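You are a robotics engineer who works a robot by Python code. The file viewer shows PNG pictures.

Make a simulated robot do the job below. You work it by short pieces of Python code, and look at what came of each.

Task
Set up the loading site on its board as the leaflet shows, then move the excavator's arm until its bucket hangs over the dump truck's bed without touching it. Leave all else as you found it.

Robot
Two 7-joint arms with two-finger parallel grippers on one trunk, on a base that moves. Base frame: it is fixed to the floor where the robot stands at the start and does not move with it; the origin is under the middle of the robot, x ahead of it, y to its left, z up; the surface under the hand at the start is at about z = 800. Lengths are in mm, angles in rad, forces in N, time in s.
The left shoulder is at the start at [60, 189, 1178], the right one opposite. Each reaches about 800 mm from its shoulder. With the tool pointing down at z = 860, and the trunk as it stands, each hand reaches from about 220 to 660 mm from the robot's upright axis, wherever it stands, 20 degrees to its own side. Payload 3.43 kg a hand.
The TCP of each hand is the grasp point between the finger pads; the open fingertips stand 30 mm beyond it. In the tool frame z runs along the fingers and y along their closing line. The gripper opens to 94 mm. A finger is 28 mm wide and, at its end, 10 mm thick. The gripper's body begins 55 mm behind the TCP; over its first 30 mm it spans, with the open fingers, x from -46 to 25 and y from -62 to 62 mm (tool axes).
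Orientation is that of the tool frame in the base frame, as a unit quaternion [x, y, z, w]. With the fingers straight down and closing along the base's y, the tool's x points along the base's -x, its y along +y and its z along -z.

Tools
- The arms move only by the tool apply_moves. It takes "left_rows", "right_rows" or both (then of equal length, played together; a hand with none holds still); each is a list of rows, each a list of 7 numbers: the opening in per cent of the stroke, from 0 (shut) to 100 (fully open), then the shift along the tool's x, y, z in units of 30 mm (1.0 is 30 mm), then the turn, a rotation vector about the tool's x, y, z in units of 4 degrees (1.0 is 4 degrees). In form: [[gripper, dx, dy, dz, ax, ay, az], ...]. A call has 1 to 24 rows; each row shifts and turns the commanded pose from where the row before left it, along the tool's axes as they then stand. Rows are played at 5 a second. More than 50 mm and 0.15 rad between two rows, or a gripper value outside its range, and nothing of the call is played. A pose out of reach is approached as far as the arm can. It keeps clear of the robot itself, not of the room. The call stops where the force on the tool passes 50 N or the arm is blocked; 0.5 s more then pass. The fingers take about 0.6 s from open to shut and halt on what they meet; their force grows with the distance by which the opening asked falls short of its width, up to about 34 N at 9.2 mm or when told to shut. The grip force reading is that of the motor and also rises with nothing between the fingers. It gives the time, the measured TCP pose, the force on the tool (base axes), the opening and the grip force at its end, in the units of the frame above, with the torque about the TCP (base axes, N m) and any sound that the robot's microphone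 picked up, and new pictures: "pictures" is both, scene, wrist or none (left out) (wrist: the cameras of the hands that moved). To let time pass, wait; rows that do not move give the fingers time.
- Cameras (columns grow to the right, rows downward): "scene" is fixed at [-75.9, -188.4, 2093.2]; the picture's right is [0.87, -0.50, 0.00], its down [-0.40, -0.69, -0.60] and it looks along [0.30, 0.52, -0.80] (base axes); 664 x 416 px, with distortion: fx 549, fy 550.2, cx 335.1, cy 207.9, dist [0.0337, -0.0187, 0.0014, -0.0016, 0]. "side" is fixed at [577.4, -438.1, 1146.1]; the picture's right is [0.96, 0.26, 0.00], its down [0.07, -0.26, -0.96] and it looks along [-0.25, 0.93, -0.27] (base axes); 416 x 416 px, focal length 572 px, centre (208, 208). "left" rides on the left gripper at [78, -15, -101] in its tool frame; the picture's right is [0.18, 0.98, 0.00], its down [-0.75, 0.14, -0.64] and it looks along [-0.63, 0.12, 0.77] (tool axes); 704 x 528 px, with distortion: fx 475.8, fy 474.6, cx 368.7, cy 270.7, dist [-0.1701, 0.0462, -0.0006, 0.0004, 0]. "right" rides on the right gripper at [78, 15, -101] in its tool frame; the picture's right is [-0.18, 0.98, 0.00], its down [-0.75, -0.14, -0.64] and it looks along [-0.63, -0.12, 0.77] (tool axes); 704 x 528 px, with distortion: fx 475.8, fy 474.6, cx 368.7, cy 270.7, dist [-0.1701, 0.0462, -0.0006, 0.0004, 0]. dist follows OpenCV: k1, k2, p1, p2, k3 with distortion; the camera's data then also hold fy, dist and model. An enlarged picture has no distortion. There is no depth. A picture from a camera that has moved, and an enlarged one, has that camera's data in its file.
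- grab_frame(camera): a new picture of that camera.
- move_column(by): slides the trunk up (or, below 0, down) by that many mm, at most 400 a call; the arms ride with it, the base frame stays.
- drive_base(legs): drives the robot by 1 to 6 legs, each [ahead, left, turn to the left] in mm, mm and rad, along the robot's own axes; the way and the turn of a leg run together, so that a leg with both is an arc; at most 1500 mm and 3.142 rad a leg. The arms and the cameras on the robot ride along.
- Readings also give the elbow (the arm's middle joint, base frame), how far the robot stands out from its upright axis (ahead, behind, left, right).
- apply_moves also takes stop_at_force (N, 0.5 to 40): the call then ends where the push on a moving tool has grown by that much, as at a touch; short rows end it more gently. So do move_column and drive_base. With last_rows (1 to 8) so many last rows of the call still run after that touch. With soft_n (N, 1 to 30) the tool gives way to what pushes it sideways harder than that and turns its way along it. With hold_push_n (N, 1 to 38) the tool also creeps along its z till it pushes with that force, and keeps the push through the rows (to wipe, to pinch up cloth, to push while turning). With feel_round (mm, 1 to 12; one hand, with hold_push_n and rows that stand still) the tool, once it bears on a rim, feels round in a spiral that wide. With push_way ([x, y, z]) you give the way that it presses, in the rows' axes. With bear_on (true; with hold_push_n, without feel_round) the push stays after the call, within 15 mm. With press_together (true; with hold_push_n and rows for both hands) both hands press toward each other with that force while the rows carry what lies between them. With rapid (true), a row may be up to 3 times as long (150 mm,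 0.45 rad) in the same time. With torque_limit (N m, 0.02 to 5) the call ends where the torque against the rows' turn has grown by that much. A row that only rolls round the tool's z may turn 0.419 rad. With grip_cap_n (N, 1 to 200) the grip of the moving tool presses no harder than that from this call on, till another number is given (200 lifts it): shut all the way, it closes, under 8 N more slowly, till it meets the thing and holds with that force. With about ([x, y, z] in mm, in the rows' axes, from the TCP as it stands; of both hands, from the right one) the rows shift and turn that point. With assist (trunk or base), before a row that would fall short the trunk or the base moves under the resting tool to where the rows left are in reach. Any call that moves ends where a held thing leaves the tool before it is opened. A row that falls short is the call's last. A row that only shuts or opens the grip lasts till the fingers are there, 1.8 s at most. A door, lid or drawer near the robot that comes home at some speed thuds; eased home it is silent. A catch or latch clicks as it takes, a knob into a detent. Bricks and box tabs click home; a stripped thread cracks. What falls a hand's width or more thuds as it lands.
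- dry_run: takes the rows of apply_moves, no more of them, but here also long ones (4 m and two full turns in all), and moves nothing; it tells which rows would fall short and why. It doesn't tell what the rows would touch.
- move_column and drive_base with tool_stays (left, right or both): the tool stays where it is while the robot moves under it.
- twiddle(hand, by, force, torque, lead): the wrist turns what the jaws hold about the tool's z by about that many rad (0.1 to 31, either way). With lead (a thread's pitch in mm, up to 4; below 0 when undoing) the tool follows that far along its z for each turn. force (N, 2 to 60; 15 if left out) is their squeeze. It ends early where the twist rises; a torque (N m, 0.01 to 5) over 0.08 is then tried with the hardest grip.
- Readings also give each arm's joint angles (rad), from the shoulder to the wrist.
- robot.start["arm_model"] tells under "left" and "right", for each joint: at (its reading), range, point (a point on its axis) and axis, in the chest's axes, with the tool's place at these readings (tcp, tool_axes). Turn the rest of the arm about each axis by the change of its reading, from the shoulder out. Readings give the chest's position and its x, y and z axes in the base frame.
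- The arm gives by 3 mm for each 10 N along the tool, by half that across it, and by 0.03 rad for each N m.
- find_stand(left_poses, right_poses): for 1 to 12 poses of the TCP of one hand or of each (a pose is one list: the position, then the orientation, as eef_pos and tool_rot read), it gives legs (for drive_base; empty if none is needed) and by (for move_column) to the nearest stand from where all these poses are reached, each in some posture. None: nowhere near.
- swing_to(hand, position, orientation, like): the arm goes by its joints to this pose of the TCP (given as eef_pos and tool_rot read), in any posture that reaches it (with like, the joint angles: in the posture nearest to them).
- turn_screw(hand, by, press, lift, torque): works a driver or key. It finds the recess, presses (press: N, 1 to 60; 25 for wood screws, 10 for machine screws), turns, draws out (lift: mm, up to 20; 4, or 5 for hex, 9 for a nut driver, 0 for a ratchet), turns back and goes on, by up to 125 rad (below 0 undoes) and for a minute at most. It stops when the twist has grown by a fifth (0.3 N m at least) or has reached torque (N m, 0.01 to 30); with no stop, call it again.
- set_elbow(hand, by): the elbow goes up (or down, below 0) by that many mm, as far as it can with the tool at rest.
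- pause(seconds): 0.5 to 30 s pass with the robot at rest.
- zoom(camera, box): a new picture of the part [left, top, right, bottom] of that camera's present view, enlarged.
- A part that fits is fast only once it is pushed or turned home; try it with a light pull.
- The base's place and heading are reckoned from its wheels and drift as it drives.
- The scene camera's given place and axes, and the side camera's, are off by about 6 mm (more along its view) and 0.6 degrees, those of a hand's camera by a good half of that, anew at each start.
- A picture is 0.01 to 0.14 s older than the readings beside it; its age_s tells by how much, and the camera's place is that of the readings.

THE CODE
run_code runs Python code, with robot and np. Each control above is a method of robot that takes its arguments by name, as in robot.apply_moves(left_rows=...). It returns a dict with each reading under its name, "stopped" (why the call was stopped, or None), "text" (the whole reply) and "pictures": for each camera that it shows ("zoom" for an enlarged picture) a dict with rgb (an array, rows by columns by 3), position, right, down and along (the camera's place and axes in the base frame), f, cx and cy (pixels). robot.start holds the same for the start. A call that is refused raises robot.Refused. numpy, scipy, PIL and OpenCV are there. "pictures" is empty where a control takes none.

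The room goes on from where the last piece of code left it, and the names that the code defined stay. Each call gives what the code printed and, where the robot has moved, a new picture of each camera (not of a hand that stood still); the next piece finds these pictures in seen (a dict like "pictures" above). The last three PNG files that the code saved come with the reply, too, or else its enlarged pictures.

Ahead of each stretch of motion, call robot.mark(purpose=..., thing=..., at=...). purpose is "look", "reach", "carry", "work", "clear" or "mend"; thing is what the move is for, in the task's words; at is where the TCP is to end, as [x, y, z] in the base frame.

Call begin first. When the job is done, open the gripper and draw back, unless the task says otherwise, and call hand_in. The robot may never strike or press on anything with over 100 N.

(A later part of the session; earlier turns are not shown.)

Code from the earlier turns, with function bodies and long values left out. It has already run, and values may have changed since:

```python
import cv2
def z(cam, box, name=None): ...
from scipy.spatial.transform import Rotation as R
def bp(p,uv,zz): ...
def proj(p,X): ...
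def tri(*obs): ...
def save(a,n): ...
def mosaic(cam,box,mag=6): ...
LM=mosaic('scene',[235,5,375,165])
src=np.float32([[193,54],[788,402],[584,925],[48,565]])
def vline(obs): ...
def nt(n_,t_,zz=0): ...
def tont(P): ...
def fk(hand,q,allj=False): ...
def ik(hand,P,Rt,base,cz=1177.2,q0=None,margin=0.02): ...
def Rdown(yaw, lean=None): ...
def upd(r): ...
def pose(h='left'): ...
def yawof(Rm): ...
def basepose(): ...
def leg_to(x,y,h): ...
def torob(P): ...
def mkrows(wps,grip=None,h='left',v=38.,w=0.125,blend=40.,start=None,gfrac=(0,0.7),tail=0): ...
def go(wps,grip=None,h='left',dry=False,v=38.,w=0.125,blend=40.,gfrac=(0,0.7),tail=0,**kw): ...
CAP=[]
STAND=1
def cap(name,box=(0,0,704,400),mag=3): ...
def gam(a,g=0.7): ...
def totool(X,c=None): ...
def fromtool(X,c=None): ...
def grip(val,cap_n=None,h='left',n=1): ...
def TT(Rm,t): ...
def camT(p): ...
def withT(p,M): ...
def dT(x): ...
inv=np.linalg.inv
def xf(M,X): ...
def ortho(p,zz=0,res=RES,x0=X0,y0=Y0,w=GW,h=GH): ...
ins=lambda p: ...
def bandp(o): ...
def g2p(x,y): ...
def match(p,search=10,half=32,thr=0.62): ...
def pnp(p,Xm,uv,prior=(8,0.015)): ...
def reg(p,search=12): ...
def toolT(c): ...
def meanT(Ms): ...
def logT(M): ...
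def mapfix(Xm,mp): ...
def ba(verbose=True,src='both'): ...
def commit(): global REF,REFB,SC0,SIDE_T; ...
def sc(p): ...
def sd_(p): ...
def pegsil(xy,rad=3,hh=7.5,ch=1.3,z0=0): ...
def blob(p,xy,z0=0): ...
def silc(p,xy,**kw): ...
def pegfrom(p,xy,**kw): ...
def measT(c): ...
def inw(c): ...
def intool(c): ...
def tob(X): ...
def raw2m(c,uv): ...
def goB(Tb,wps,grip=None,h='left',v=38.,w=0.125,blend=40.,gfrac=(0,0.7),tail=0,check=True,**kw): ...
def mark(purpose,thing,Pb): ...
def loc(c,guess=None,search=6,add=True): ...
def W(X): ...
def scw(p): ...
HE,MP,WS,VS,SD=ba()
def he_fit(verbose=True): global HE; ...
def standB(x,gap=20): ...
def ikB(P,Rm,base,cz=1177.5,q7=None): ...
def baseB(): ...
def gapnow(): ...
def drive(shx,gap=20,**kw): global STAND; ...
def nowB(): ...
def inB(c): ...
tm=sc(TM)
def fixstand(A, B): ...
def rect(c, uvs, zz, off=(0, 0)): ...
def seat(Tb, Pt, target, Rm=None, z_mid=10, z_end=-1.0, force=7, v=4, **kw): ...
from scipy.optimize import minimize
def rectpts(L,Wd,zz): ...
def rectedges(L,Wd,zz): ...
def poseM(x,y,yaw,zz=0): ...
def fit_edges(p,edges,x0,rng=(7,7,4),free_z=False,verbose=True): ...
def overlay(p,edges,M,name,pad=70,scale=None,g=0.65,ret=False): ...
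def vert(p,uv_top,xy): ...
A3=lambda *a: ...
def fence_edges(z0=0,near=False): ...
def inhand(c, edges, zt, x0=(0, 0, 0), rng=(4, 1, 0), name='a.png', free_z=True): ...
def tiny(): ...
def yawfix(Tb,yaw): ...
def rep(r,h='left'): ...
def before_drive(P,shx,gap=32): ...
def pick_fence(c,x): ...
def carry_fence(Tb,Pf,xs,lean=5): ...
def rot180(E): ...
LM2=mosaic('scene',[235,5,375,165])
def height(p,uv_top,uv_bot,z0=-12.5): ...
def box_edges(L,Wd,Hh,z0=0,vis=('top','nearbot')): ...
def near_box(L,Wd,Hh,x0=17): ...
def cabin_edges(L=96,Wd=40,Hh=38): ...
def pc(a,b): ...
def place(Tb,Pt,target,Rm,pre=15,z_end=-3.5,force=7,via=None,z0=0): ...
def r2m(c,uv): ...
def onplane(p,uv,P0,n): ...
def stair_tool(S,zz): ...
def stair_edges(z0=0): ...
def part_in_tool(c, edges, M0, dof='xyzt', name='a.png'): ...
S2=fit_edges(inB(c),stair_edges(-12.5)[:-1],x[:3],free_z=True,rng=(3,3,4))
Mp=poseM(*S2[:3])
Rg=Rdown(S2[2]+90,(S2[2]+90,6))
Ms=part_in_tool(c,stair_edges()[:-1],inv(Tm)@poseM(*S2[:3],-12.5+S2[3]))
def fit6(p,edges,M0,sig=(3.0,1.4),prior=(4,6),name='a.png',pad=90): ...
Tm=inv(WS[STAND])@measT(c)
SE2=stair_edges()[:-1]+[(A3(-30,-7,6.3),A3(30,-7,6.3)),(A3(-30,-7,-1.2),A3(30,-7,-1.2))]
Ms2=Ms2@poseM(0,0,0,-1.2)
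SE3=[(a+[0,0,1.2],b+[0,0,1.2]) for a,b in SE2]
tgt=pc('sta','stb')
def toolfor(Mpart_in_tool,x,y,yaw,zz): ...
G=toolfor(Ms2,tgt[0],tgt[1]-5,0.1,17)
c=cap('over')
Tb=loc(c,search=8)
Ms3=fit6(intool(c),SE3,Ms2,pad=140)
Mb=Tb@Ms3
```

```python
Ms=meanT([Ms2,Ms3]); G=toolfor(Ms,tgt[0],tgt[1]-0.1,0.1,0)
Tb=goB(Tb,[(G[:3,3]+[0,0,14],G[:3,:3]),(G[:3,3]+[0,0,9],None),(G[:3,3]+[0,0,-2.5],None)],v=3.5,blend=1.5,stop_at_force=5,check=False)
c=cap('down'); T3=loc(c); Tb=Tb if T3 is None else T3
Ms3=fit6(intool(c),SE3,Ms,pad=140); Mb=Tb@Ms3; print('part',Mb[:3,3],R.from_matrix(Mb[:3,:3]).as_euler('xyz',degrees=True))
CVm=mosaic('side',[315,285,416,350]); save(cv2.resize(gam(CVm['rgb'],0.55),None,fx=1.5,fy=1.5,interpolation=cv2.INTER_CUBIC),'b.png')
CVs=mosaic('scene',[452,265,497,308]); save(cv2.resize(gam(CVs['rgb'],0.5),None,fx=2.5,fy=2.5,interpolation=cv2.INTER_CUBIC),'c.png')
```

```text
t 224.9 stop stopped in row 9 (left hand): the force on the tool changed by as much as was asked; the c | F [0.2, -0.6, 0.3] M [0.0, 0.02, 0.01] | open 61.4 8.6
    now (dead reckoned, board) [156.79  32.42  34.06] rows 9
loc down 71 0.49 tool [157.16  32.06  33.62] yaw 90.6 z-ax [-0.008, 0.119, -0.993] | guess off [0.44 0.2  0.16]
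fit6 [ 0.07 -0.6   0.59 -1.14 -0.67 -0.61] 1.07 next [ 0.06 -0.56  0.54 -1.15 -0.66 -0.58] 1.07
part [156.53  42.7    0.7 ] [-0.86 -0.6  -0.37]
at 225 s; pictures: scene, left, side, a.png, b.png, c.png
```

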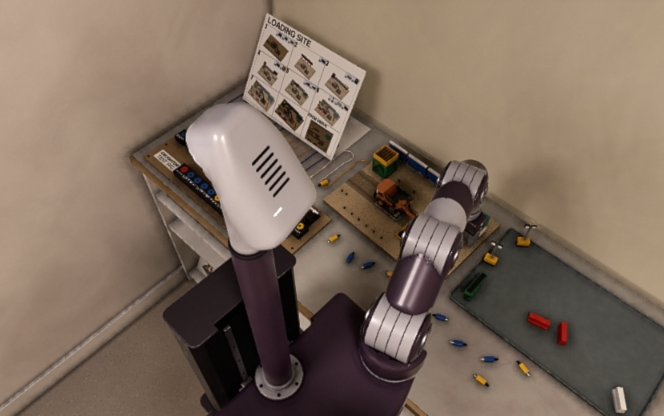

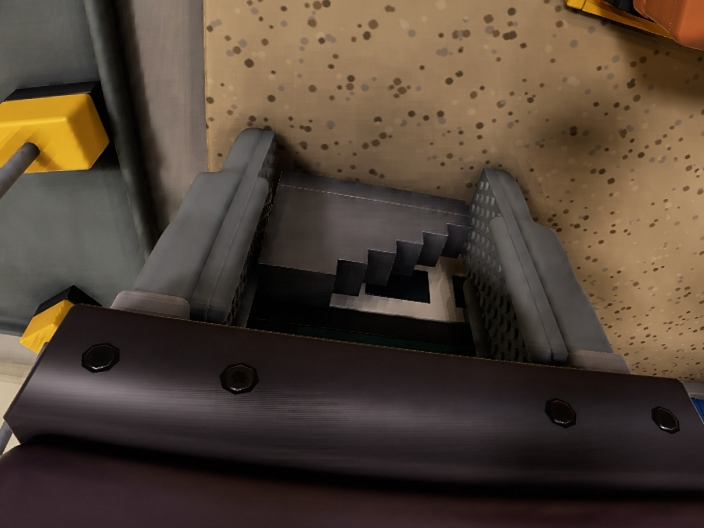

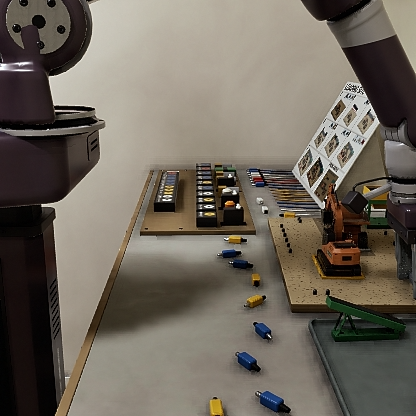

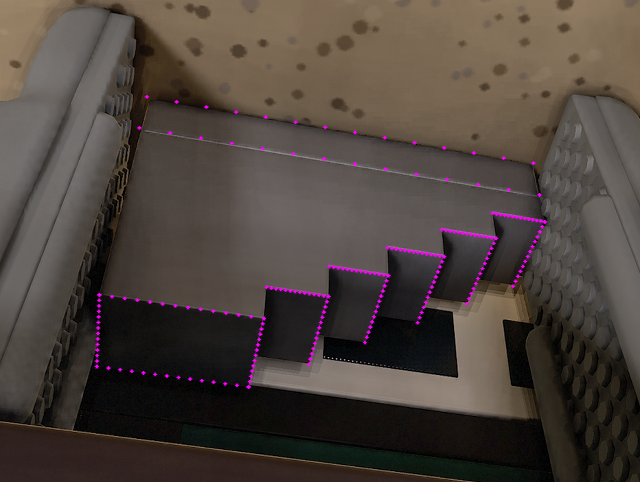

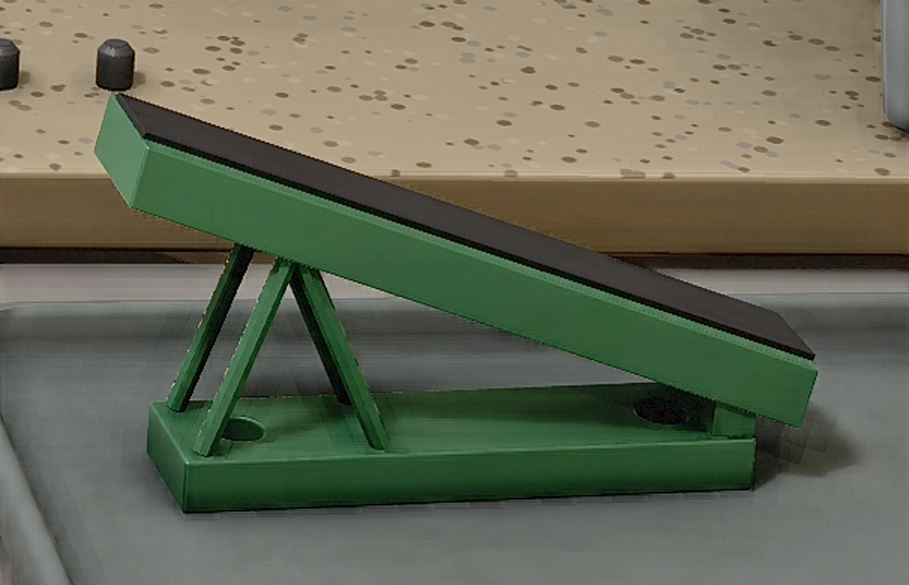

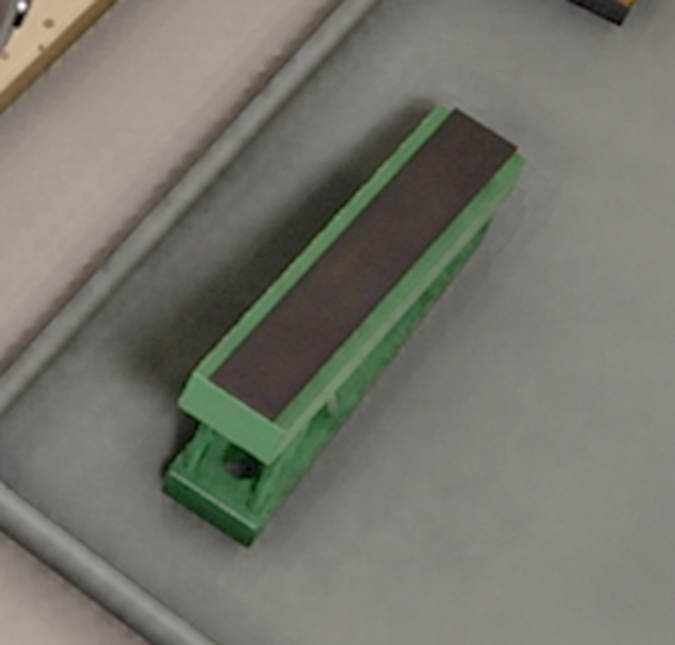

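```python
a=sc(CVs); b=sd_(CVm); Q={}
for k,(u,v) in {'base+ top':((252,532),(186,459)),'base+ bot':((248,546),(186,512)),'base- top':((168,475),(149,402)),'beam hi+':((285,432),(147,141)),'beam hi-':((193,372),(113,93)),'beam lo+':((525,160),(818,370)),'hole':((240,464),(238,430)),'belt hi+':((274,420),(142,133)),'belt lo+':((517,148),(815,356)),'belt lo-':((457,108),(777,311)),'belt hi-':((211,378),(118,93)),'beam hi+ bot':((268,464),(133,208))}.items():
    Q[k],e=tri((a,np.array(u)/2.5),(b,np.array(v)/1.5)); print(k,Q[k],e)
zb=Q['base+ top'][2]
Hs=bp(b,np.array([(238,430),(661,410)])/1.5,zb); print('holes',Hs,np.linalg.norm(Hs[1]-Hs[0]))
B2=bp(b,np.array([(186,459),(755,440)])/1.5,zb); print(B2,np.linalg.norm(B2[1]-B2[0]))
d=(Q['belt hi+']+Q['belt hi-']-Q['belt lo+']-Q['belt lo-']); yw=np.degrees(np.arctan2(d[1],d[0])); print('yaw',yw)
Mc=poseM(*Hs.mean(0)[:2],yw,zb-7.3)
for k in Q: print(k,xf(inv(Mc),Q[k]))
print(xf(inv(Mc),B2),Mc[:3,3])
```

```text
base+ top [ 294.92 -105.04   -3.94] [0.5, 0.5]
base+ bot [ 294.76 -104.06  -11.7 ] [0.1, 0.1]
base- top [ 277.99 -106.78   -4.09] [0.3, 0.3]
beam hi+ [ 296.14 -112.89   43.64] [0.2, 0.2]
beam hi- [ 278.14 -114.2    42.51] [0.2, 0.2]
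beam lo+ [285.57 -17.52   5.73] [0.2, 0.2]
hole [285.34 -95.92  -4.42] [0.3, 0.3]
belt hi+ [ 293.54 -112.82   43.78] [0.1, 0.1]
belt lo+ [283.32 -17.26   6.73] [0.1, 0.1]
belt lo- [271.16 -18.8    7.48] [0.0, 0.0]
belt hi- [ 281.29 -114.     44.02] [0.1, 0.1]
beam hi+ bot [ 295.97 -114.19   33.81] [0.2, 0.2]
holes [[285.92 -95.77  -3.94]
 [278.79 -36.    -3.94]] 60.187469749158296
[[ 294.41 -104.49   -3.94]
 [ 287.29  -25.57   -3.94]] 79.24520750057243
yaw -83.91055180297909
base+ top [40.27  8.34  7.3 ]
base+ bot [39.27  8.29 -0.46]
base- top [40.21 -8.68  7.15]
beam hi+ [48.2   8.72 54.88]
beam hi- [47.6  -9.32 53.75]
beam lo+ [-47.75   8.33  16.96]
hole [30.18 -0.22  6.82]
belt hi+ [47.86  6.14 55.01]
belt lo+ [-48.25   6.12  17.97]
belt lo- [-48.01  -6.14  18.71]
belt hi- [47.73 -6.16 55.25]
beam hi+ bot [49.48  8.41 45.05]
[[ 39.67   7.89   7.3 ]
 [-39.57   9.18   7.3 ]] [282.36 -65.88 -11.24]
at 225 s; pictures: none, as the robot has not moved
```

```python
mark('clear','stairs',(160,15,110))
r=grip(78)
CV=A3(282.4,-65.9,-83.5)
mark('reach','conveyor',(CV[0],CV[1],45))
Tb=goB(Tb,[(Tb[:3,3]+[0,-12,45],Tb[:3,:3]),((185,-15,112),Rdown(93)),((CV[0],CV[1]-5,108),Rdown(96.5)),((CV[0],CV[1],88),None)],grip=42,gfrac=(0.45,0.95),v=32,blend=22)
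c=cap('CV_pre')
def conv_edges(z0=0,near=False):
    E=[]; zl=lambda x:17.3+(x+48)*(54.6-17.3)/96+z0
    for s in(-1,1):
        for (xa,xb) in ([(18,48)] if near else [(-48,48)]):
            E+=[(A3(xa,9*s,zl(xa)),A3(xb,9*s,zl(xb))),(A3(xa,6.1*s,zl(xa)+0.8),A3(xb-0.3,6.1*s,zl(xb)+0.7))]
    E+=[(A3(47.8,-6.1,55.3+z0),A3(47.8,6.1,55.3+z0))]*2+[(A3(51.6,-9,45.3+z0),A3(51.6,9,45.3+z0))]*2
    if not near: E+=[(A3(-48.2,-6.1,18.2+z0),A3(-48.2,6.1,18.2+z0))]*3
    return E
x=fit_edges(inB(c),conv_edges(-11.7),CV,free_z=True,rng=(3,3,2)); overlay(inB(c),conv_edges(-11.7),poseM(*x),'a.png',pad=70,g=0.5)
```

```text
t 225.4 stop - | F [0.4, 0.1, 0.1] M [-0.01, 0.02, 0.01] | open 73.5 0.0
t 227.9 stop - | F [0.3, -0.2, -0.3] M [0.01, 0.04, 0.01] | open 49.4 0.0
    now (dead reckoned, board) [282.46 -66.09  87.72] rows 10
fit [280.96 -62.08 -83.99   1.68] score 0.97 moved [-1.44  3.82 -0.49]
at 228 s; pictures: scene, left, side, a.png
```

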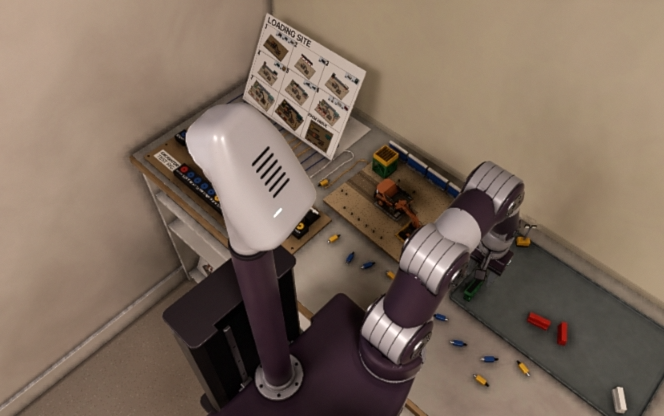

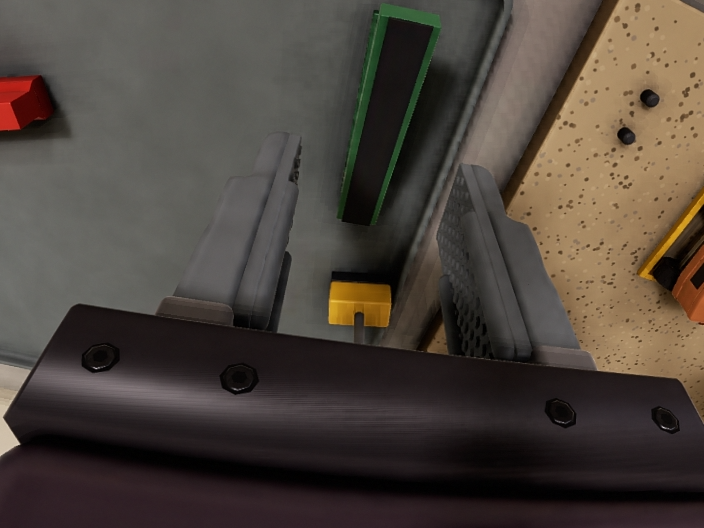

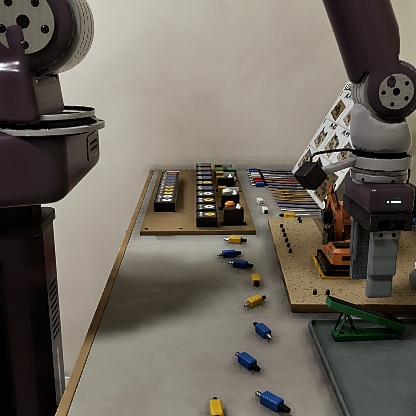

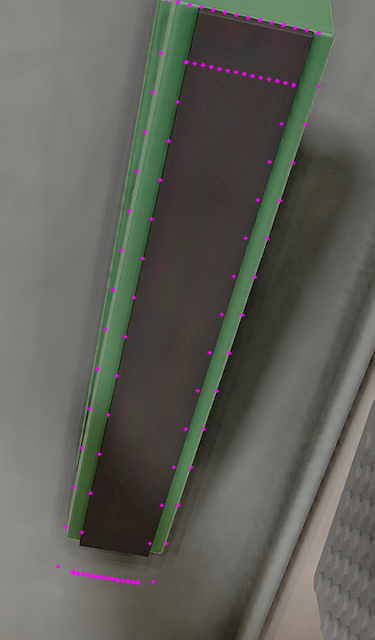

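```python
def conv_edges(z0=0,near=False):
    E=[]; zl=lambda x:17.3+(x+48)*(54.6-17.3)/96+z0
    for s in(-1,1):
        for (xa,xb) in ([(18,48)] if near else [(-48,48)]):
            E+=[(A3(xa,9*s,zl(xa)),A3(xb,9*s,zl(xb))),(A3(xa,6.1*s,zl(xa)+0.8),A3(xb-0.3,6.1*s,zl(xb)+0.7))]
    E+=[(A3(47.8,-6.1,55.3+z0),A3(47.8,6.1,55.3+z0))]*4
    if not near: E+=[(A3(-48.2,-6.1,18.2+z0),A3(-48.2,6.1,18.2+z0))]*4
    return E
Tb=loc(c)
x=fit_edges(inB(c),conv_edges(-11.7),CV,free_z=True,rng=(1,1,0)); overlay(inB(c),conv_edges(-11.7),poseM(*x),'a.png',pad=70,g=0.5)
assert np.linalg.norm(x[:2]-CV[:2])<2.5
Rg=Rdown(180+x[2])
Tb=goB(Tb,[((x[0],x[1],66),Rg),((x[0],x[1],45),None)],grip=34,v=18,blend=8)
grip(0,16)
c=cap('grip'); Tb=loc(c)
Pv,dy=inhand(c,conv_edges(),Tb[2,3]+11.7,rng=(2,1,0),name='b.png',free_z=False)
```

```text
loc CV_pre 95 0.22 tool [283.16 -65.62  88.25] yaw 96.5 z-ax [-0.004, -0.003, -1.0] | guess off [1.12 0.91 0.31]
fit [281.92 -65.65 -83.93   0.32] score 0.93 moved [-0.48  0.25 -0.43]
t 230.0 stop - | F [0.9, 1.2, -0.4] M [-0.05, -0.02, 0.02] | open 31.5 0.1
    now (dead reckoned, board) [282.26 -65.07  44.06] rows 5
t 231.3 stop - | F [-0.4, -0.6, 0.6] M [-0.01, -0.01, -0.04] | open 17.0 13.0
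loc grip 52 0.29 tool [281.58 -65.13  44.07] yaw 95.91 z-ax [0.002, 0.001, -1.0] | guess off [1.18 0.15 0.18]
in hand [ 0.6  -0.17 55.77] yaw 0.24
at 231 s; pictures: scene, left, side, a.png, b.png
```

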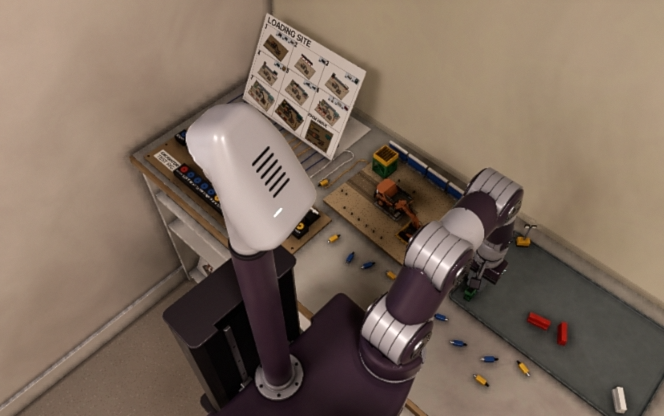

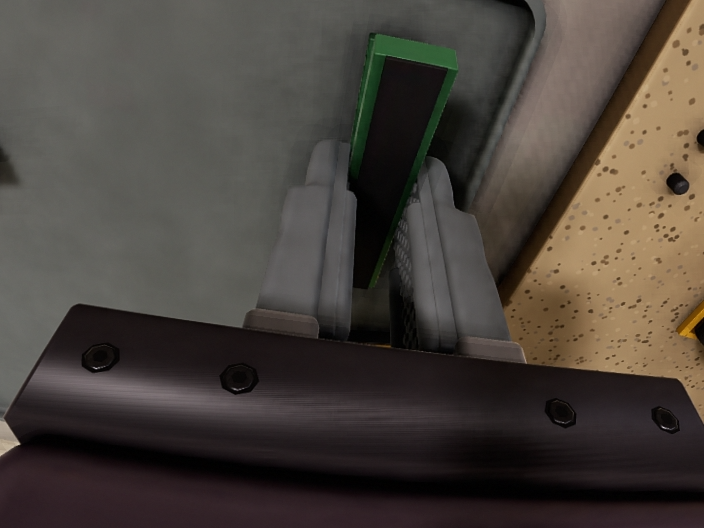

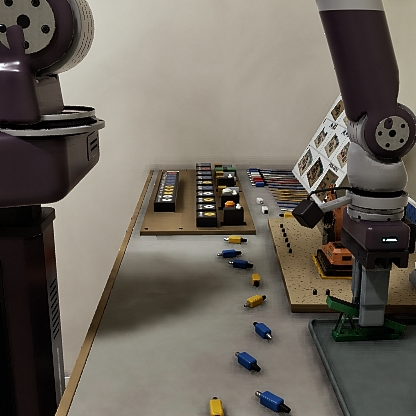

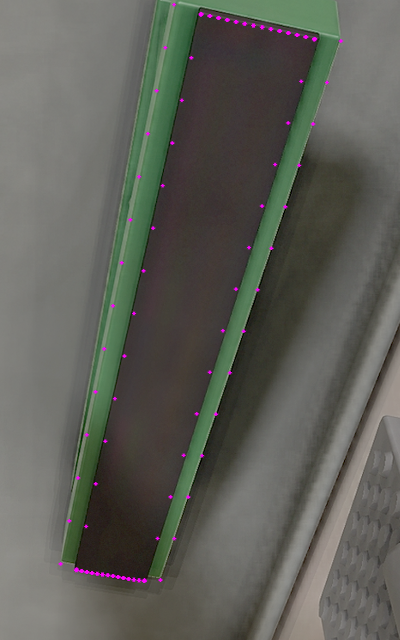

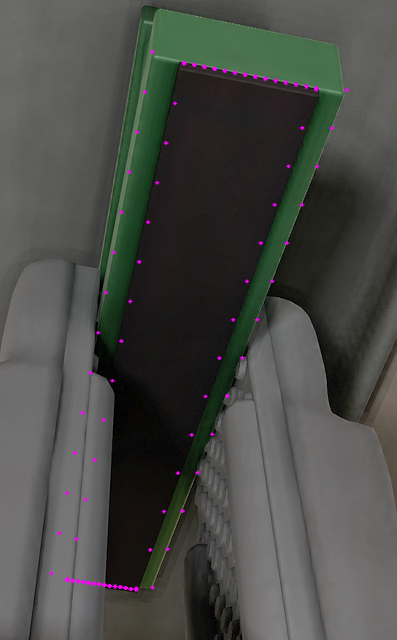

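```python
Pv=A3(0.35,-0.2,55.8)
tgt=pc('cva','cvb'); print(tgt)
mark('carry','conveyor',(tgt[0],tgt[1],56))
Pn=before_drive((-55,52,147),100,38); print(Pn)
Tb=goB(Tb,[(Tb[:3,3]+[0,-2,75],Tb[:3,:3]),((225,-20,150),Rdown(135)),(Pn,Rdown(180))],v=36,w=0.14,blend=25)
r=drive(100,gap=38)
c=cap('high'); Tb=loc(c,search=14); he_fit(False); print(gapnow())
P2,dy=inhand(c,conv_edges(),55.8,x0=(0.5,0.2,0),rng=(0,0,0),name=None,free_z=False)
Tb=place(Tb,Pv,tgt,Rdown(180.0),via=[((-66,61,112),Rdown(180))])
p=z('side',[340,170,416,256]); save(cv2.resize(gam(p['rgb'],0.6),None,fx=1.3,fy=1.3,interpolation=cv2.INTER_CUBIC),'b.png')
```

```text
[-67.64  62.25]
[146.88  60.16 147.  ]
t 234.8 stop - | F [0.4, 0.4, -0.1] M [-0.01, -0.01, -0.01] | open 16.9 17.1
    now (dead reckoned, board) [146.9  61.  148.2] rows 15
leg [-198.28   -0.72    0.01] stop None t 236.8 base [  47.29 -637.55    0.04] gap,head [34.32  0.09] out [402.0, 255.0, 744.0, 278.0] chest z 1177.5
['stops so far: 2']
loc high 117 0.3 tool [-54.6   51.91 147.43] yaw -179.53 z-ax [0.002, -0.001, -1.0] | guess off [ 2.56 -1.01  0.51]
(np.float64(35.111741789008875), np.float64(0.2895729397501038))
in hand [ 0.77 -0.28 55.8 ] yaw -0.13
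t 238.2 stop - | F [1.1, -0.4, -0.2] M [-0.03, 0.0, -0.01] | open 16.9 16.5
    now (dead reckoned, board) [-67.73  62.29  72.6 ] rows 5
loc over 40 0.53 tool [-68.18  62.3   70.68] yaw -179.9 z-ax [-0.002, 0.001, -1.0] | guess off [-0.29  0.38 -0.85]
seat over [-67.96  62.53  14.88]
t 240.5 stop stopped in row 7 (left hand): the force on the tool changed by as much as was asked; the c | F [0.0, 1.8, 0.3] M [0.07, 0.0, 0.01] | open 16.9 16.6
    now (dead reckoned, board) [-68.4   62.54  54.08] rows 7
loc down 28 0.48 tool [-68.07  62.57  55.55] yaw -179.9 z-ax [-0.002, -0.001, -1.0] | guess off [ 0.26  1.29 -0.31]
seat [-67.82  62.74  -0.25]
at 240 s; pictures: scene, right, left, side, b.png
```

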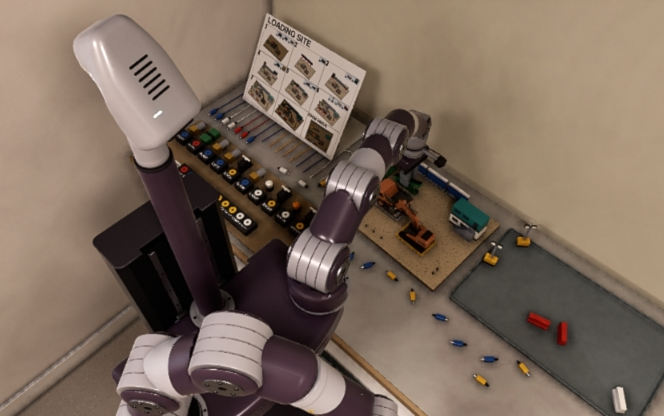

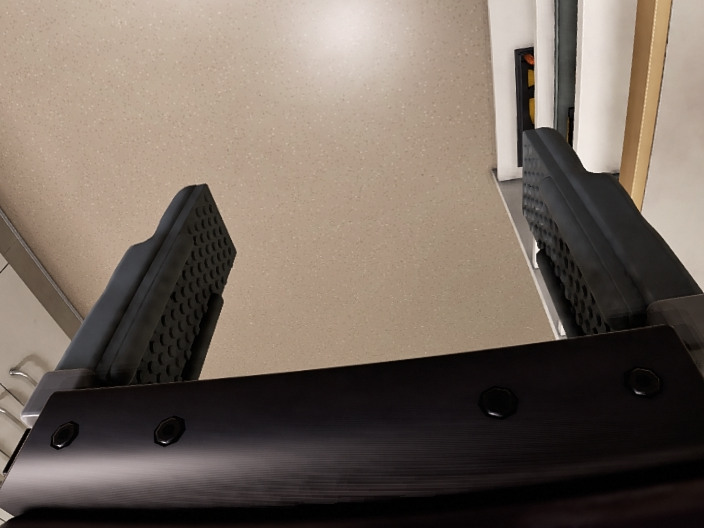

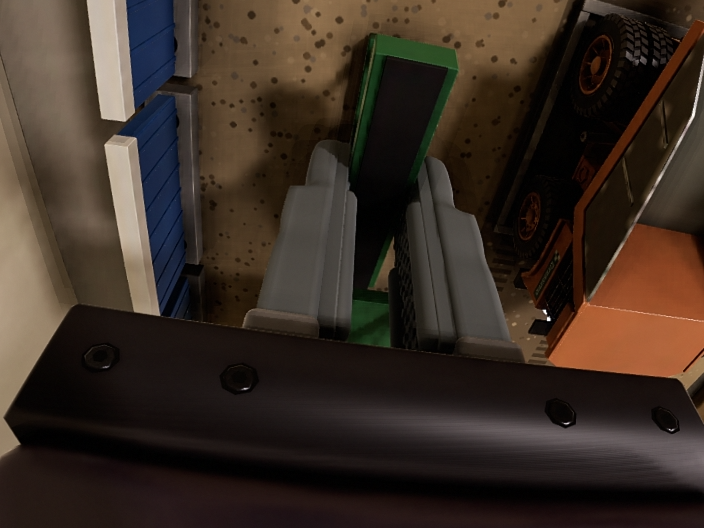

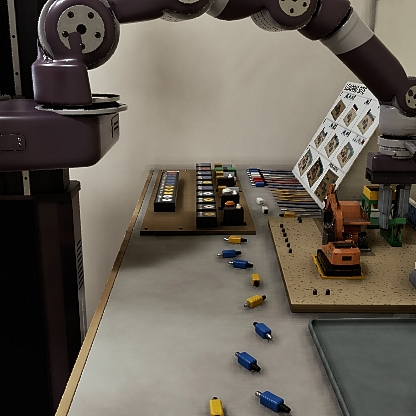

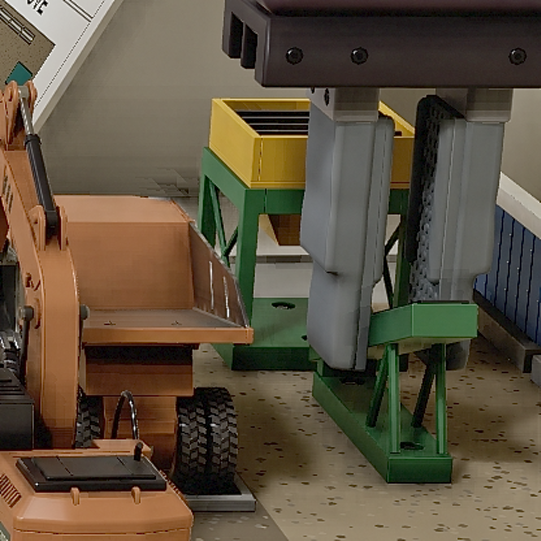

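```python
LA=mosaic('scene',[478,220,542,270]); save(cv2.resize(gam(LA['rgb'],0.55),None,fx=2.6,fy=2.6,interpolation=cv2.INTER_CUBIC),'a.png')
print([(i,k['name']) for i,k in enumerate(CAP)][-14:])
cs_=CAP[-8]; print(cs_['name'])
ks=[k for k in CAP if k['name']=='over'][-2]; kh=[k for k in CAP if k['name']=='HP_high'][0]
save(np.hstack([gam(ks['rgb'][150:1050,0:420],0.55),gam(kh['rgb'][300:1200,0:300],0.55)]),'b.png')
BA=mosaic('scene',[520,305,580,352]); save(cv2.resize(gam(BA['rgb'],0.6),None,fx=2.2,fy=2.2,interpolation=cv2.INTER_CUBIC),'c.png')
```

```text
[(50, 'ST_pre'), (51, 'ST_at'), (52, 'ST_at2'), (53, 'ST_grip'), (54, 'ST_open'), (55, 'ST_at3'), (56, 'ST_lift'), (57, 'over'), (58, 'down'), (59, 'CV_pre'), (60, 'grip'), (61, 'high'), (62, 'over'), (63, 'down')]
ST_lift
at 240 s; pictures: a.png, b.png, c.png
```

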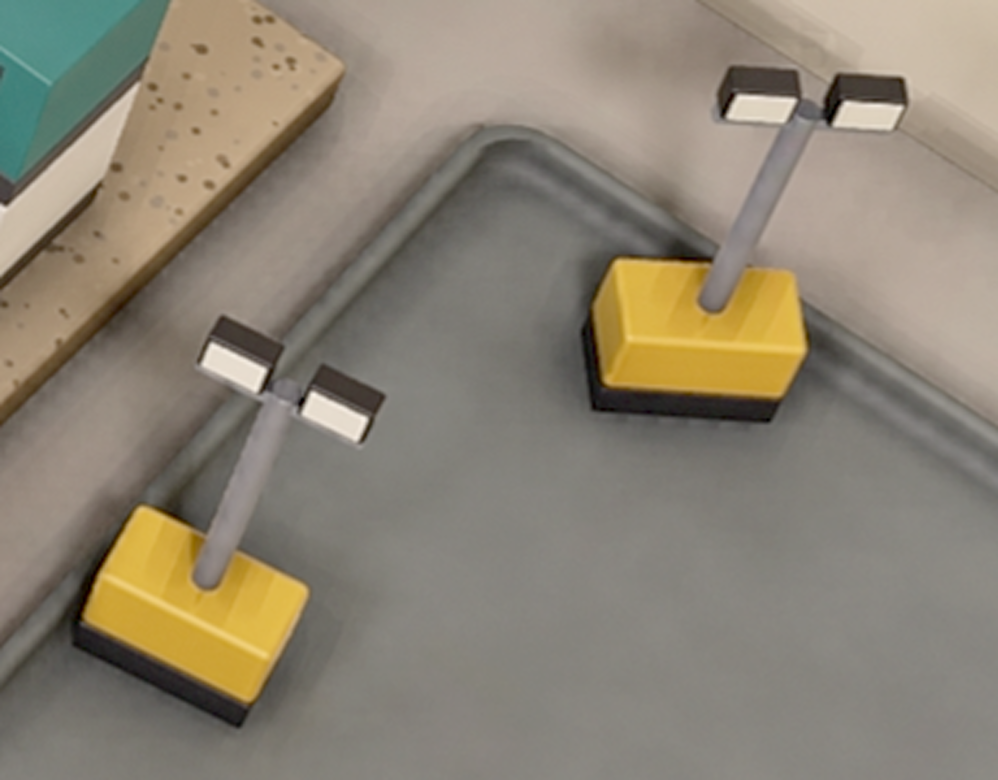

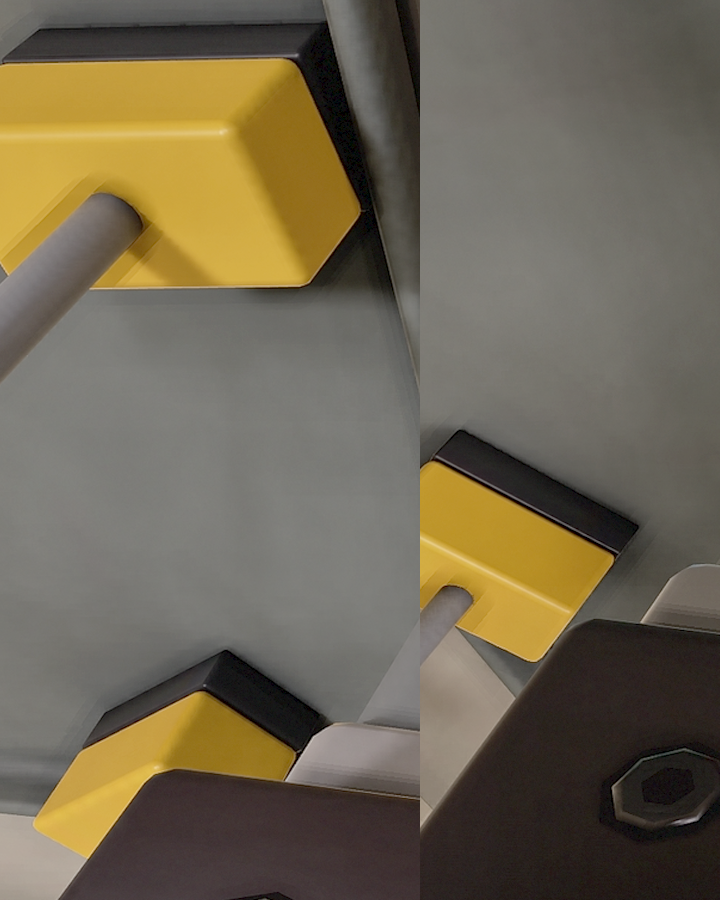

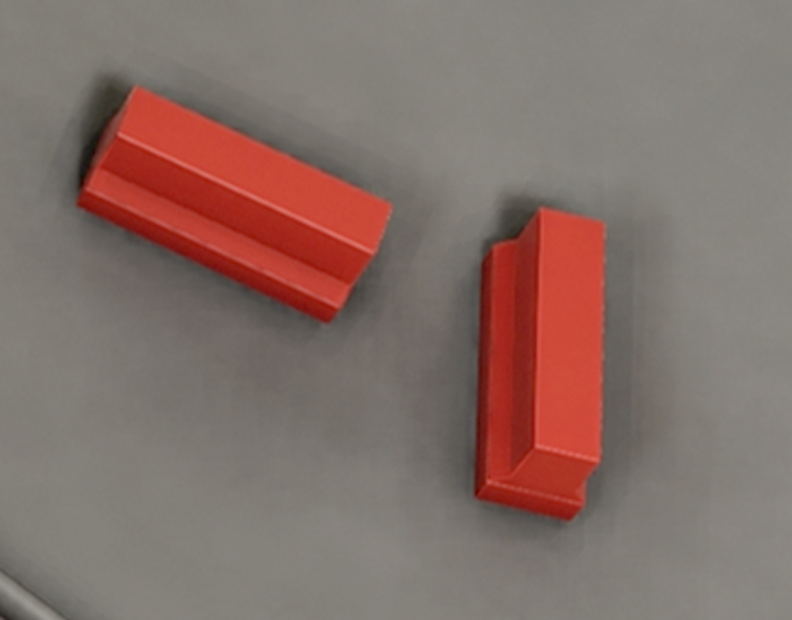

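```python
a=sc(LA); ZT=-12.0
def quad(p,uv,zz):
    X=bp(p,uv,zz); d=X[1]-X[0]+X[2]-X[3]; return X.mean(0),np.linalg.norm(d)/2,np.linalg.norm(X[3]-X[0]+X[2]-X[1])/2,np.degrees(np.arctan2(d[1],d[0]))
print('lamp h',height(a,np.array((103,577))/2.6,np.array((74,642))/2.6,ZT),height(a,np.array((270,657))/2.6,np.array((240,725))/2.6,ZT))
print('tri corner',tri((a,np.array((103,577))/2.6),(ks['q'],(228,130+150))),tri((a,np.array((74,642))/2.6),(ks['q'],(328,25+150))))
for zz in [10,12]:
    qa=quad(a,np.array([(143,507),(308,587),(270,657),(103,577)])/2.6,zz); qb=quad(a,np.array([(616,257),(797,269),(808,350),(628,340)])/2.6,zz)
    print('A',qa,'pole top',vert(a,np.array((286,388))/2.6,qa[0][:2])); print('B',qb,'pole top',vert(a,np.array((810,110))/2.6,qb[0][:2]))
for zz in [79,82]: print('heads',zz,quad(a,np.array([(222,317),(386,394),(374,414),(210,337)])/2.6,zz))
b=sc(BA)
print('bar h',height(b,np.array((376,252))/2.2,np.array((332,323))/2.2,ZT))
for zz in [12,14,16]:
    print(zz,'red1',quad(b,np.array([(135,87),(392,205),(376,252),(117,132)])/2.2,zz),'red2',quad(b,np.array([(537,445),(541,208),(606,222),(601,459)])/2.2,zz))
B=bp(b,np.array([(77,207),(332,323),(476,497),(572,521)])/2.2,ZT); print(B, np.linalg.norm(B[1]-B[0]),np.linalg.norm(B[3]-B[2]))
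print('red2 h',vert(b,np.array((569,452))/2.2,(B[2]+B[3])[:2]/2))
print('white',quad(tm,[(1072,1152),(1050,1019),(1081,1022),(1103,1154)],14))
```

```text
lamp h (np.float64(21.793005280089346), array([246.69,  22.27, -12.  ])) (np.float64(22.64857922197052), array([277.09,  29.25, -12.  ]))
tri corner (array([247.27,  21.92,  10.81]), [0.2, 0.2]) (array([246.73,  21.73, -11.76]), [0.3, 0.3])
A (array([260.13,  34.23,  10.  ]), np.float64(30.68519272411099), np.float64(16.952893854636415), np.float64(13.688815251243414)) pole top 71.0468284185049
B (array([288.33, 146.06,  10.  ]), np.float64(31.63816643834504), np.float64(17.54503526903659), np.float64(41.472530662041)) pole top 70.21158473376545
A (array([260.56,  32.89,  12.  ]), np.float64(30.636759639181342), np.float64(16.92613564082144), np.float64(13.688815251243312)) pole top 72.95047294659821
B (array([288.71, 144.53,  12.  ]), np.float64(31.588229192849955), np.float64(17.517342427381077), np.float64(41.472530662040924)) pole top 72.11654759896942
heads 79 (array([260.27,  33.63,  79.  ]), np.float64(29.05322845220189), np.float64(4.822225653886101), np.float64(13.815027325380777))
heads 82 (array([260.95,  31.5 ,  82.  ]), np.float64(28.980481228767808), np.float64(4.810151142866655), np.float64(13.815027325380818))
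bar h (np.float64(29.92171302078782), array([477.61, -28.61, -12.  ]))
12 red1 (array([450.82, -26.71,  12.  ]), np.float64(49.9564259208907), np.float64(10.908741608033298), np.float64(16.24398541924596)) red2 (array([510.86, -12.84,  12.  ]), np.float64(49.22712837080433), np.float64(11.707116499325544), np.float64(120.7616097740065))
14 red1 (array([450.94, -27.96,  14.  ]), np.float64(49.87745073396151), np.float64(10.891496180808089), np.float64(16.243985419245877)) red2 (array([510.89, -14.11,  14.  ]), np.float64(49.14930611684192), np.float64(11.688608936046375), np.float64(120.7616097740065))
16 red1 (array([451.07, -29.21,  16.  ]), np.float64(49.79847554703229), np.float64(10.87425075358277), np.float64(16.243985419245803)) red2 (array([510.93, -15.38,  16.  ]), np.float64(49.0714838628795), np.float64(11.670101372767109), np.float64(120.76160977400644))
[[429.95 -43.1  -12.  ]
 [477.61 -28.61 -12.  ]
 [515.99 -39.51 -12.  ]
 [531.15 -30.76 -12.  ]] 49.80857117974349 17.50489515383985
red2 h 13.853409822705089
white (array([688.05, -63.83,  14.  ]), np.float64(50.82721455911183), np.float64(11.563857285936347), np.float64(127.5127509353087))
at 240 s; pictures: none, as the robot has not moved
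```

```python
ims=[LM['rgb'].astype(float),LM2['rgb'].astype(float)]
Hq=cv2.getPerspectiveTransform(src,np.float32([[0,0],[1200,0],[1200,1050],[0,1050]]))
def crop(x0,y0,w,h,k=7):
    M=np.array([[k,0,-x0*k],[0,k,-y0*k],[0,0,1.]])@Hq
    return gam(cv2.warpPerspective((sum(ims)/len(ims)).astype(np.uint8),M,(w*k,h*k),flags=cv2.INTER_LANCZOS4),0.6)
save(np.vstack([np.hstack([crop(45,835,45,85),crop(290,900,45,85),crop(425,840,45,85),crop(672,905,45,85)]),np.hstack([crop(838,535,45,85),crop(1040,590,45,85),crop(835,935,45,85),crop(1072,950,45,85)])]),'a.png')
```

```text
at 240 s; pictures: a.png
```

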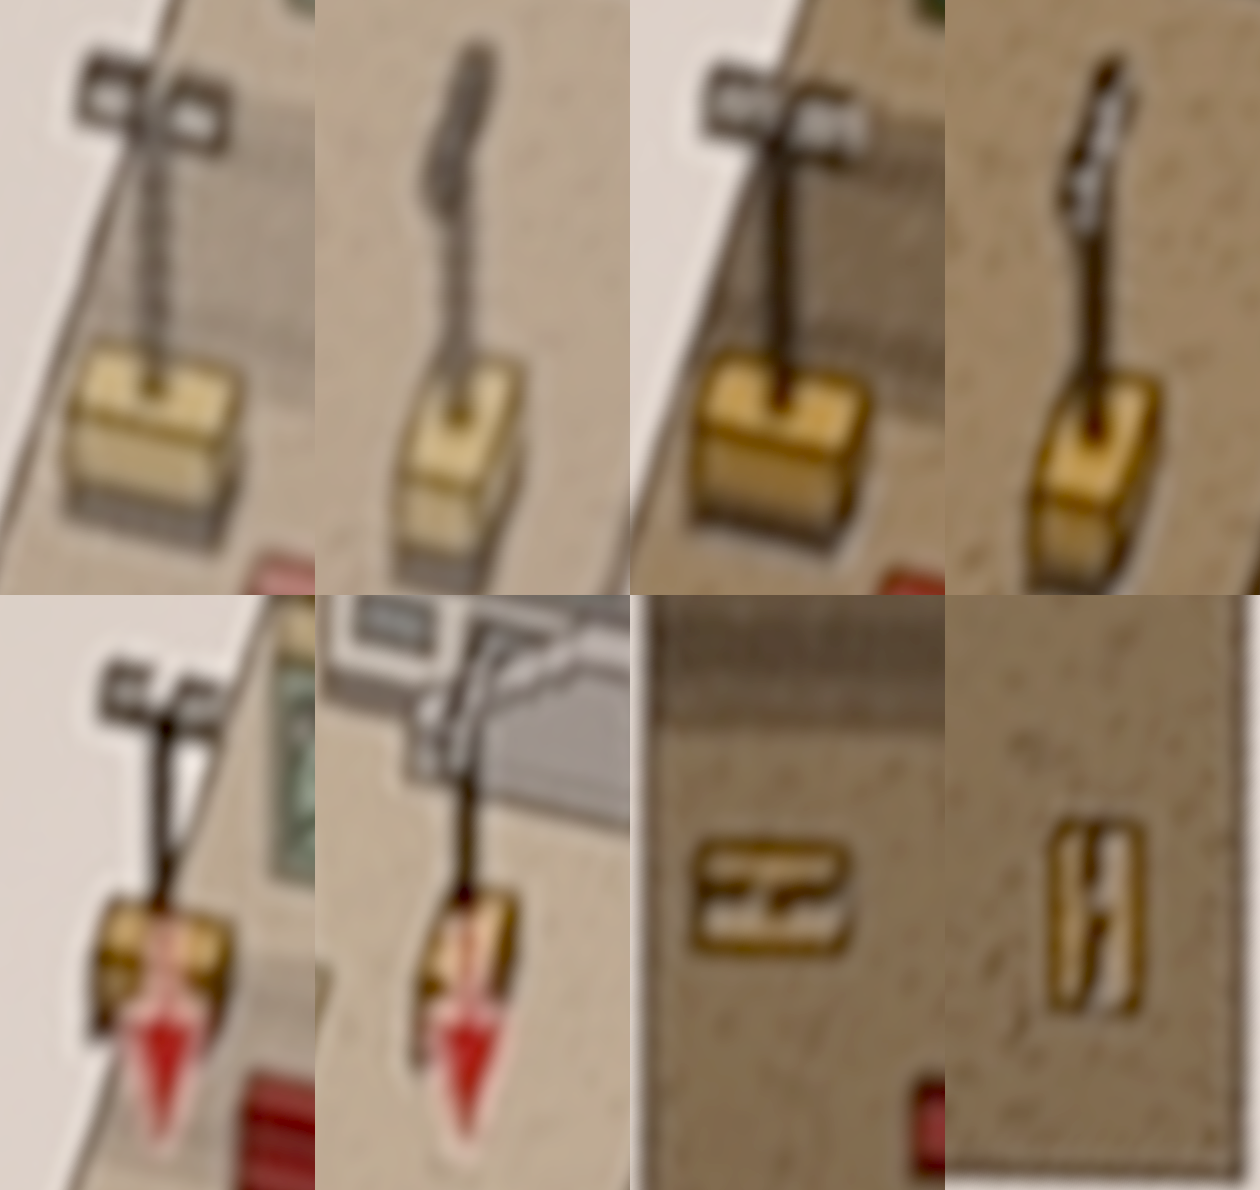

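```python
mark('clear','conveyor',(-60,55,130))
r=grip(38)
LAp=A3(260.3,33.6,13.7)
mark('reach','lamp',(LAp[0],LAp[1],32))
Tb=goB(Tb,[(Tb[:3,3]+[0,-2,70],Tb[:3,:3]),((110,45,140),Rdown(187)),((LAp[0]+4,LAp[1]+1,138),Rdown(193.7)),((LAp[0],LAp[1],120),None)],grip=44,v=38,blend=25)
c=cap('LA_pre'); T3=loc(c)
save(gam(c['rgb'][0:900,700:1600],0.55),'a.png')
```

```text
t 241.1 stop - | F [-0.2, 0.8, 0.4] M [-0.02, 0.03, -0.02] | open 36.1 0.0
t 244.9 stop - | F [-0.6, -0.2, 0.2] M [0.02, 0.01, -0.02] | open 41.5 0.1
    now (dead reckoned, board) [259.81  34.11 119.7 ] rows 13
loc LA_pre 103 0.27 tool [260.85  32.41 120.21] yaw -166.64 z-ax [0.002, 0.004, -1.0] | guess off [-0.68 -1.38 -0.3 ]
at 245 s; pictures: scene, left, side, a.png
```

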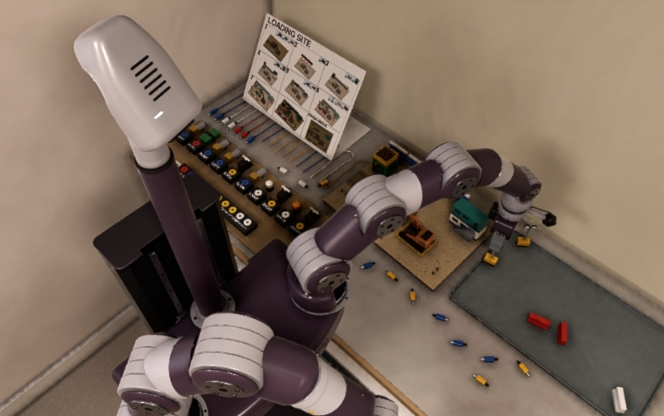

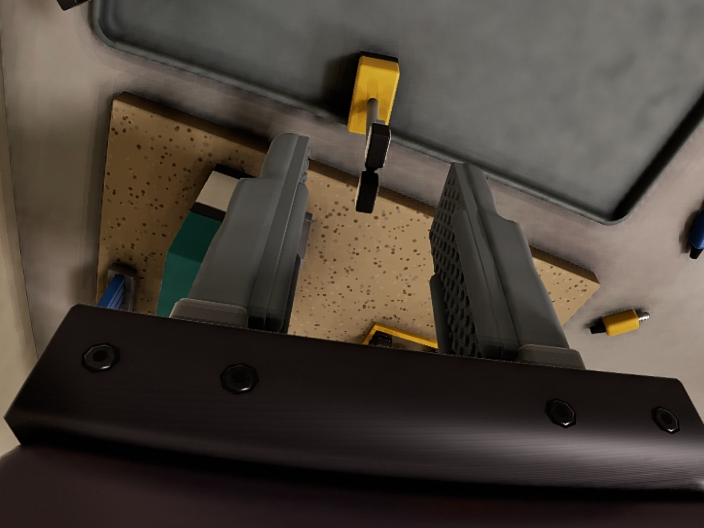

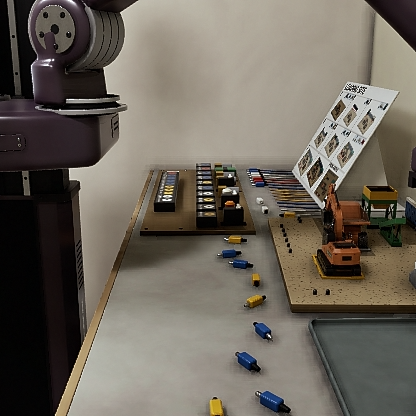

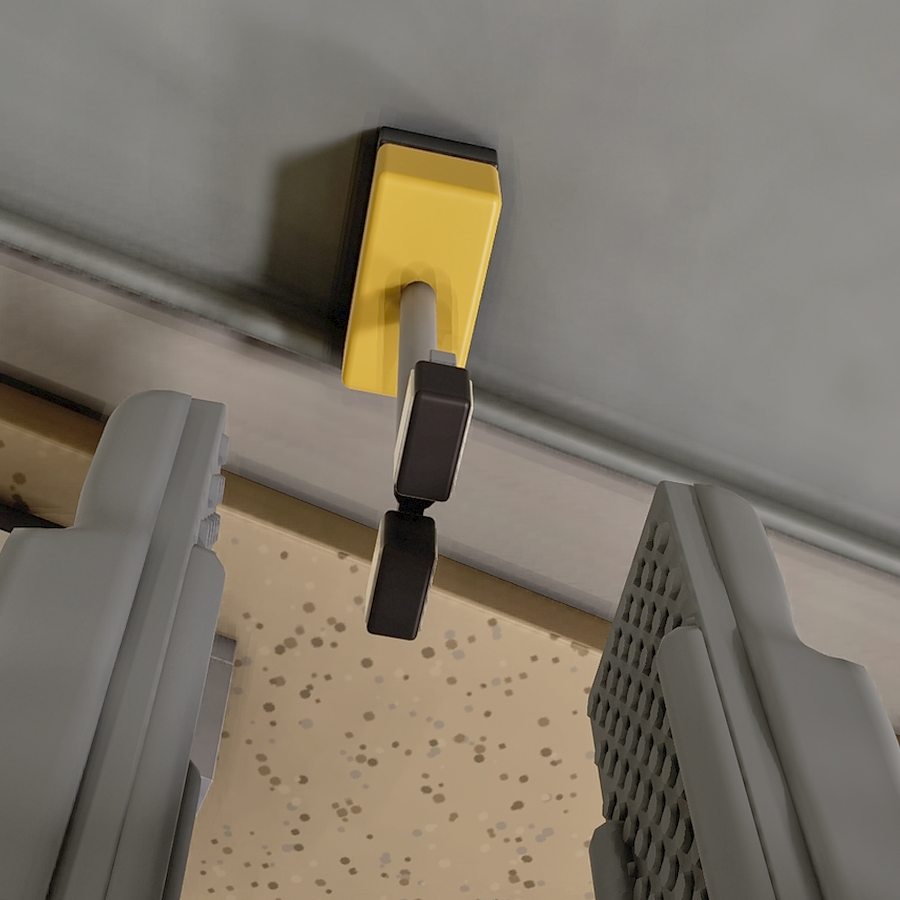

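```python
o_=np.array([700,0]); q=c['q']
LE=rectedges(31.6,17.6,11); LE2=[LE[1],LE[2],(A3(0,-8.8,11),A3(15.8,-8.8,11)),(A3(-15.8,1,11),A3(-15.8,8.8,11)),(A3(16,-9,-12),A3(16,9,-12))]
X=bp(q,np.array([(374,172),(501,196),(342,386)])+o_,11); print(X,np.linalg.norm(X[1]-X[0]),np.linalg.norm(X[2]-X[0]),(X[1]+X[2])/2)
for zz in [77,79,81]: Y=bp(q,np.array([(417,392),(470,400),(415,640),(368,632)])+o_,zz); print(zz,Y.mean(0),np.linalg.norm(Y[0]-Y[3]))
x=fit_edges(q,LE2,LAp,rng=(1,1,0)); overlay(q,LE2,poseM(*x),'a.png',pad=40,scale=1.5)
```

```text
[[273.21  45.63  11.  ]
 [277.45  28.17  11.  ]
 [242.78  38.1   11.  ]] 17.972005540733974 31.341322348725697 [260.12  33.14  11.  ]
77 [258.78  32.46  77.  ] 30.03444947072759
79 [259.77  32.89  79.  ] 29.612715211078697
81 [260.76  33.31  81.  ] 29.190980951429744
fit [259.95  33.67  12.73] score 1.42 moved [-0.35  0.07 -0.97]
at 245 s; pictures: a.png
```

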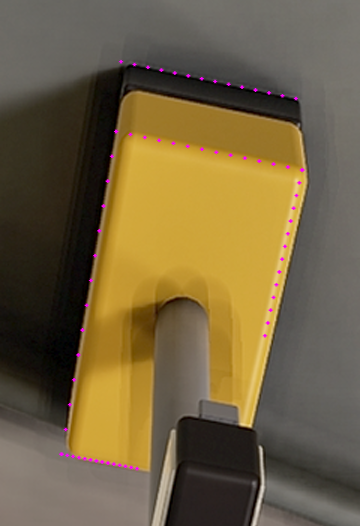

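```python
Tb=T3; Rg=Rdown(193.6)
Tb=goB(Tb,[((260.1,33.2,105),Rg),((260.1,33.2,32.5),None)],grip=36,v=22,blend=8)
grip(0,16)
c=cap('grip'); T3=loc(c); Tb=T3 if T3 is not None else inv(WS[STAND])@measT(c)
save(gam(c['rgb'][300:1050,850:1450],0.55),'a.png')
```

```text
t 246.7 stop - | F [-0.4, 0.3, -0.9] M [0.02, 0.02, -0.02] | open 33.9 0.1
    now (dead reckoned, board) [258.57  30.79  32.91] rows 6
t 248.1 stop - | F [0.6, 0.7, -0.1] M [0.01, 0.0, -0.02] | open 17.1 16.4
loc grip 12 0.39 tool [260.45  31.28  35.06] yaw -166.41 z-ax [0.009, -0.004, -1.0] | guess off [ 0.02 -1.09  1.22]
at 248 s; pictures: scene, left, side, a.png
```

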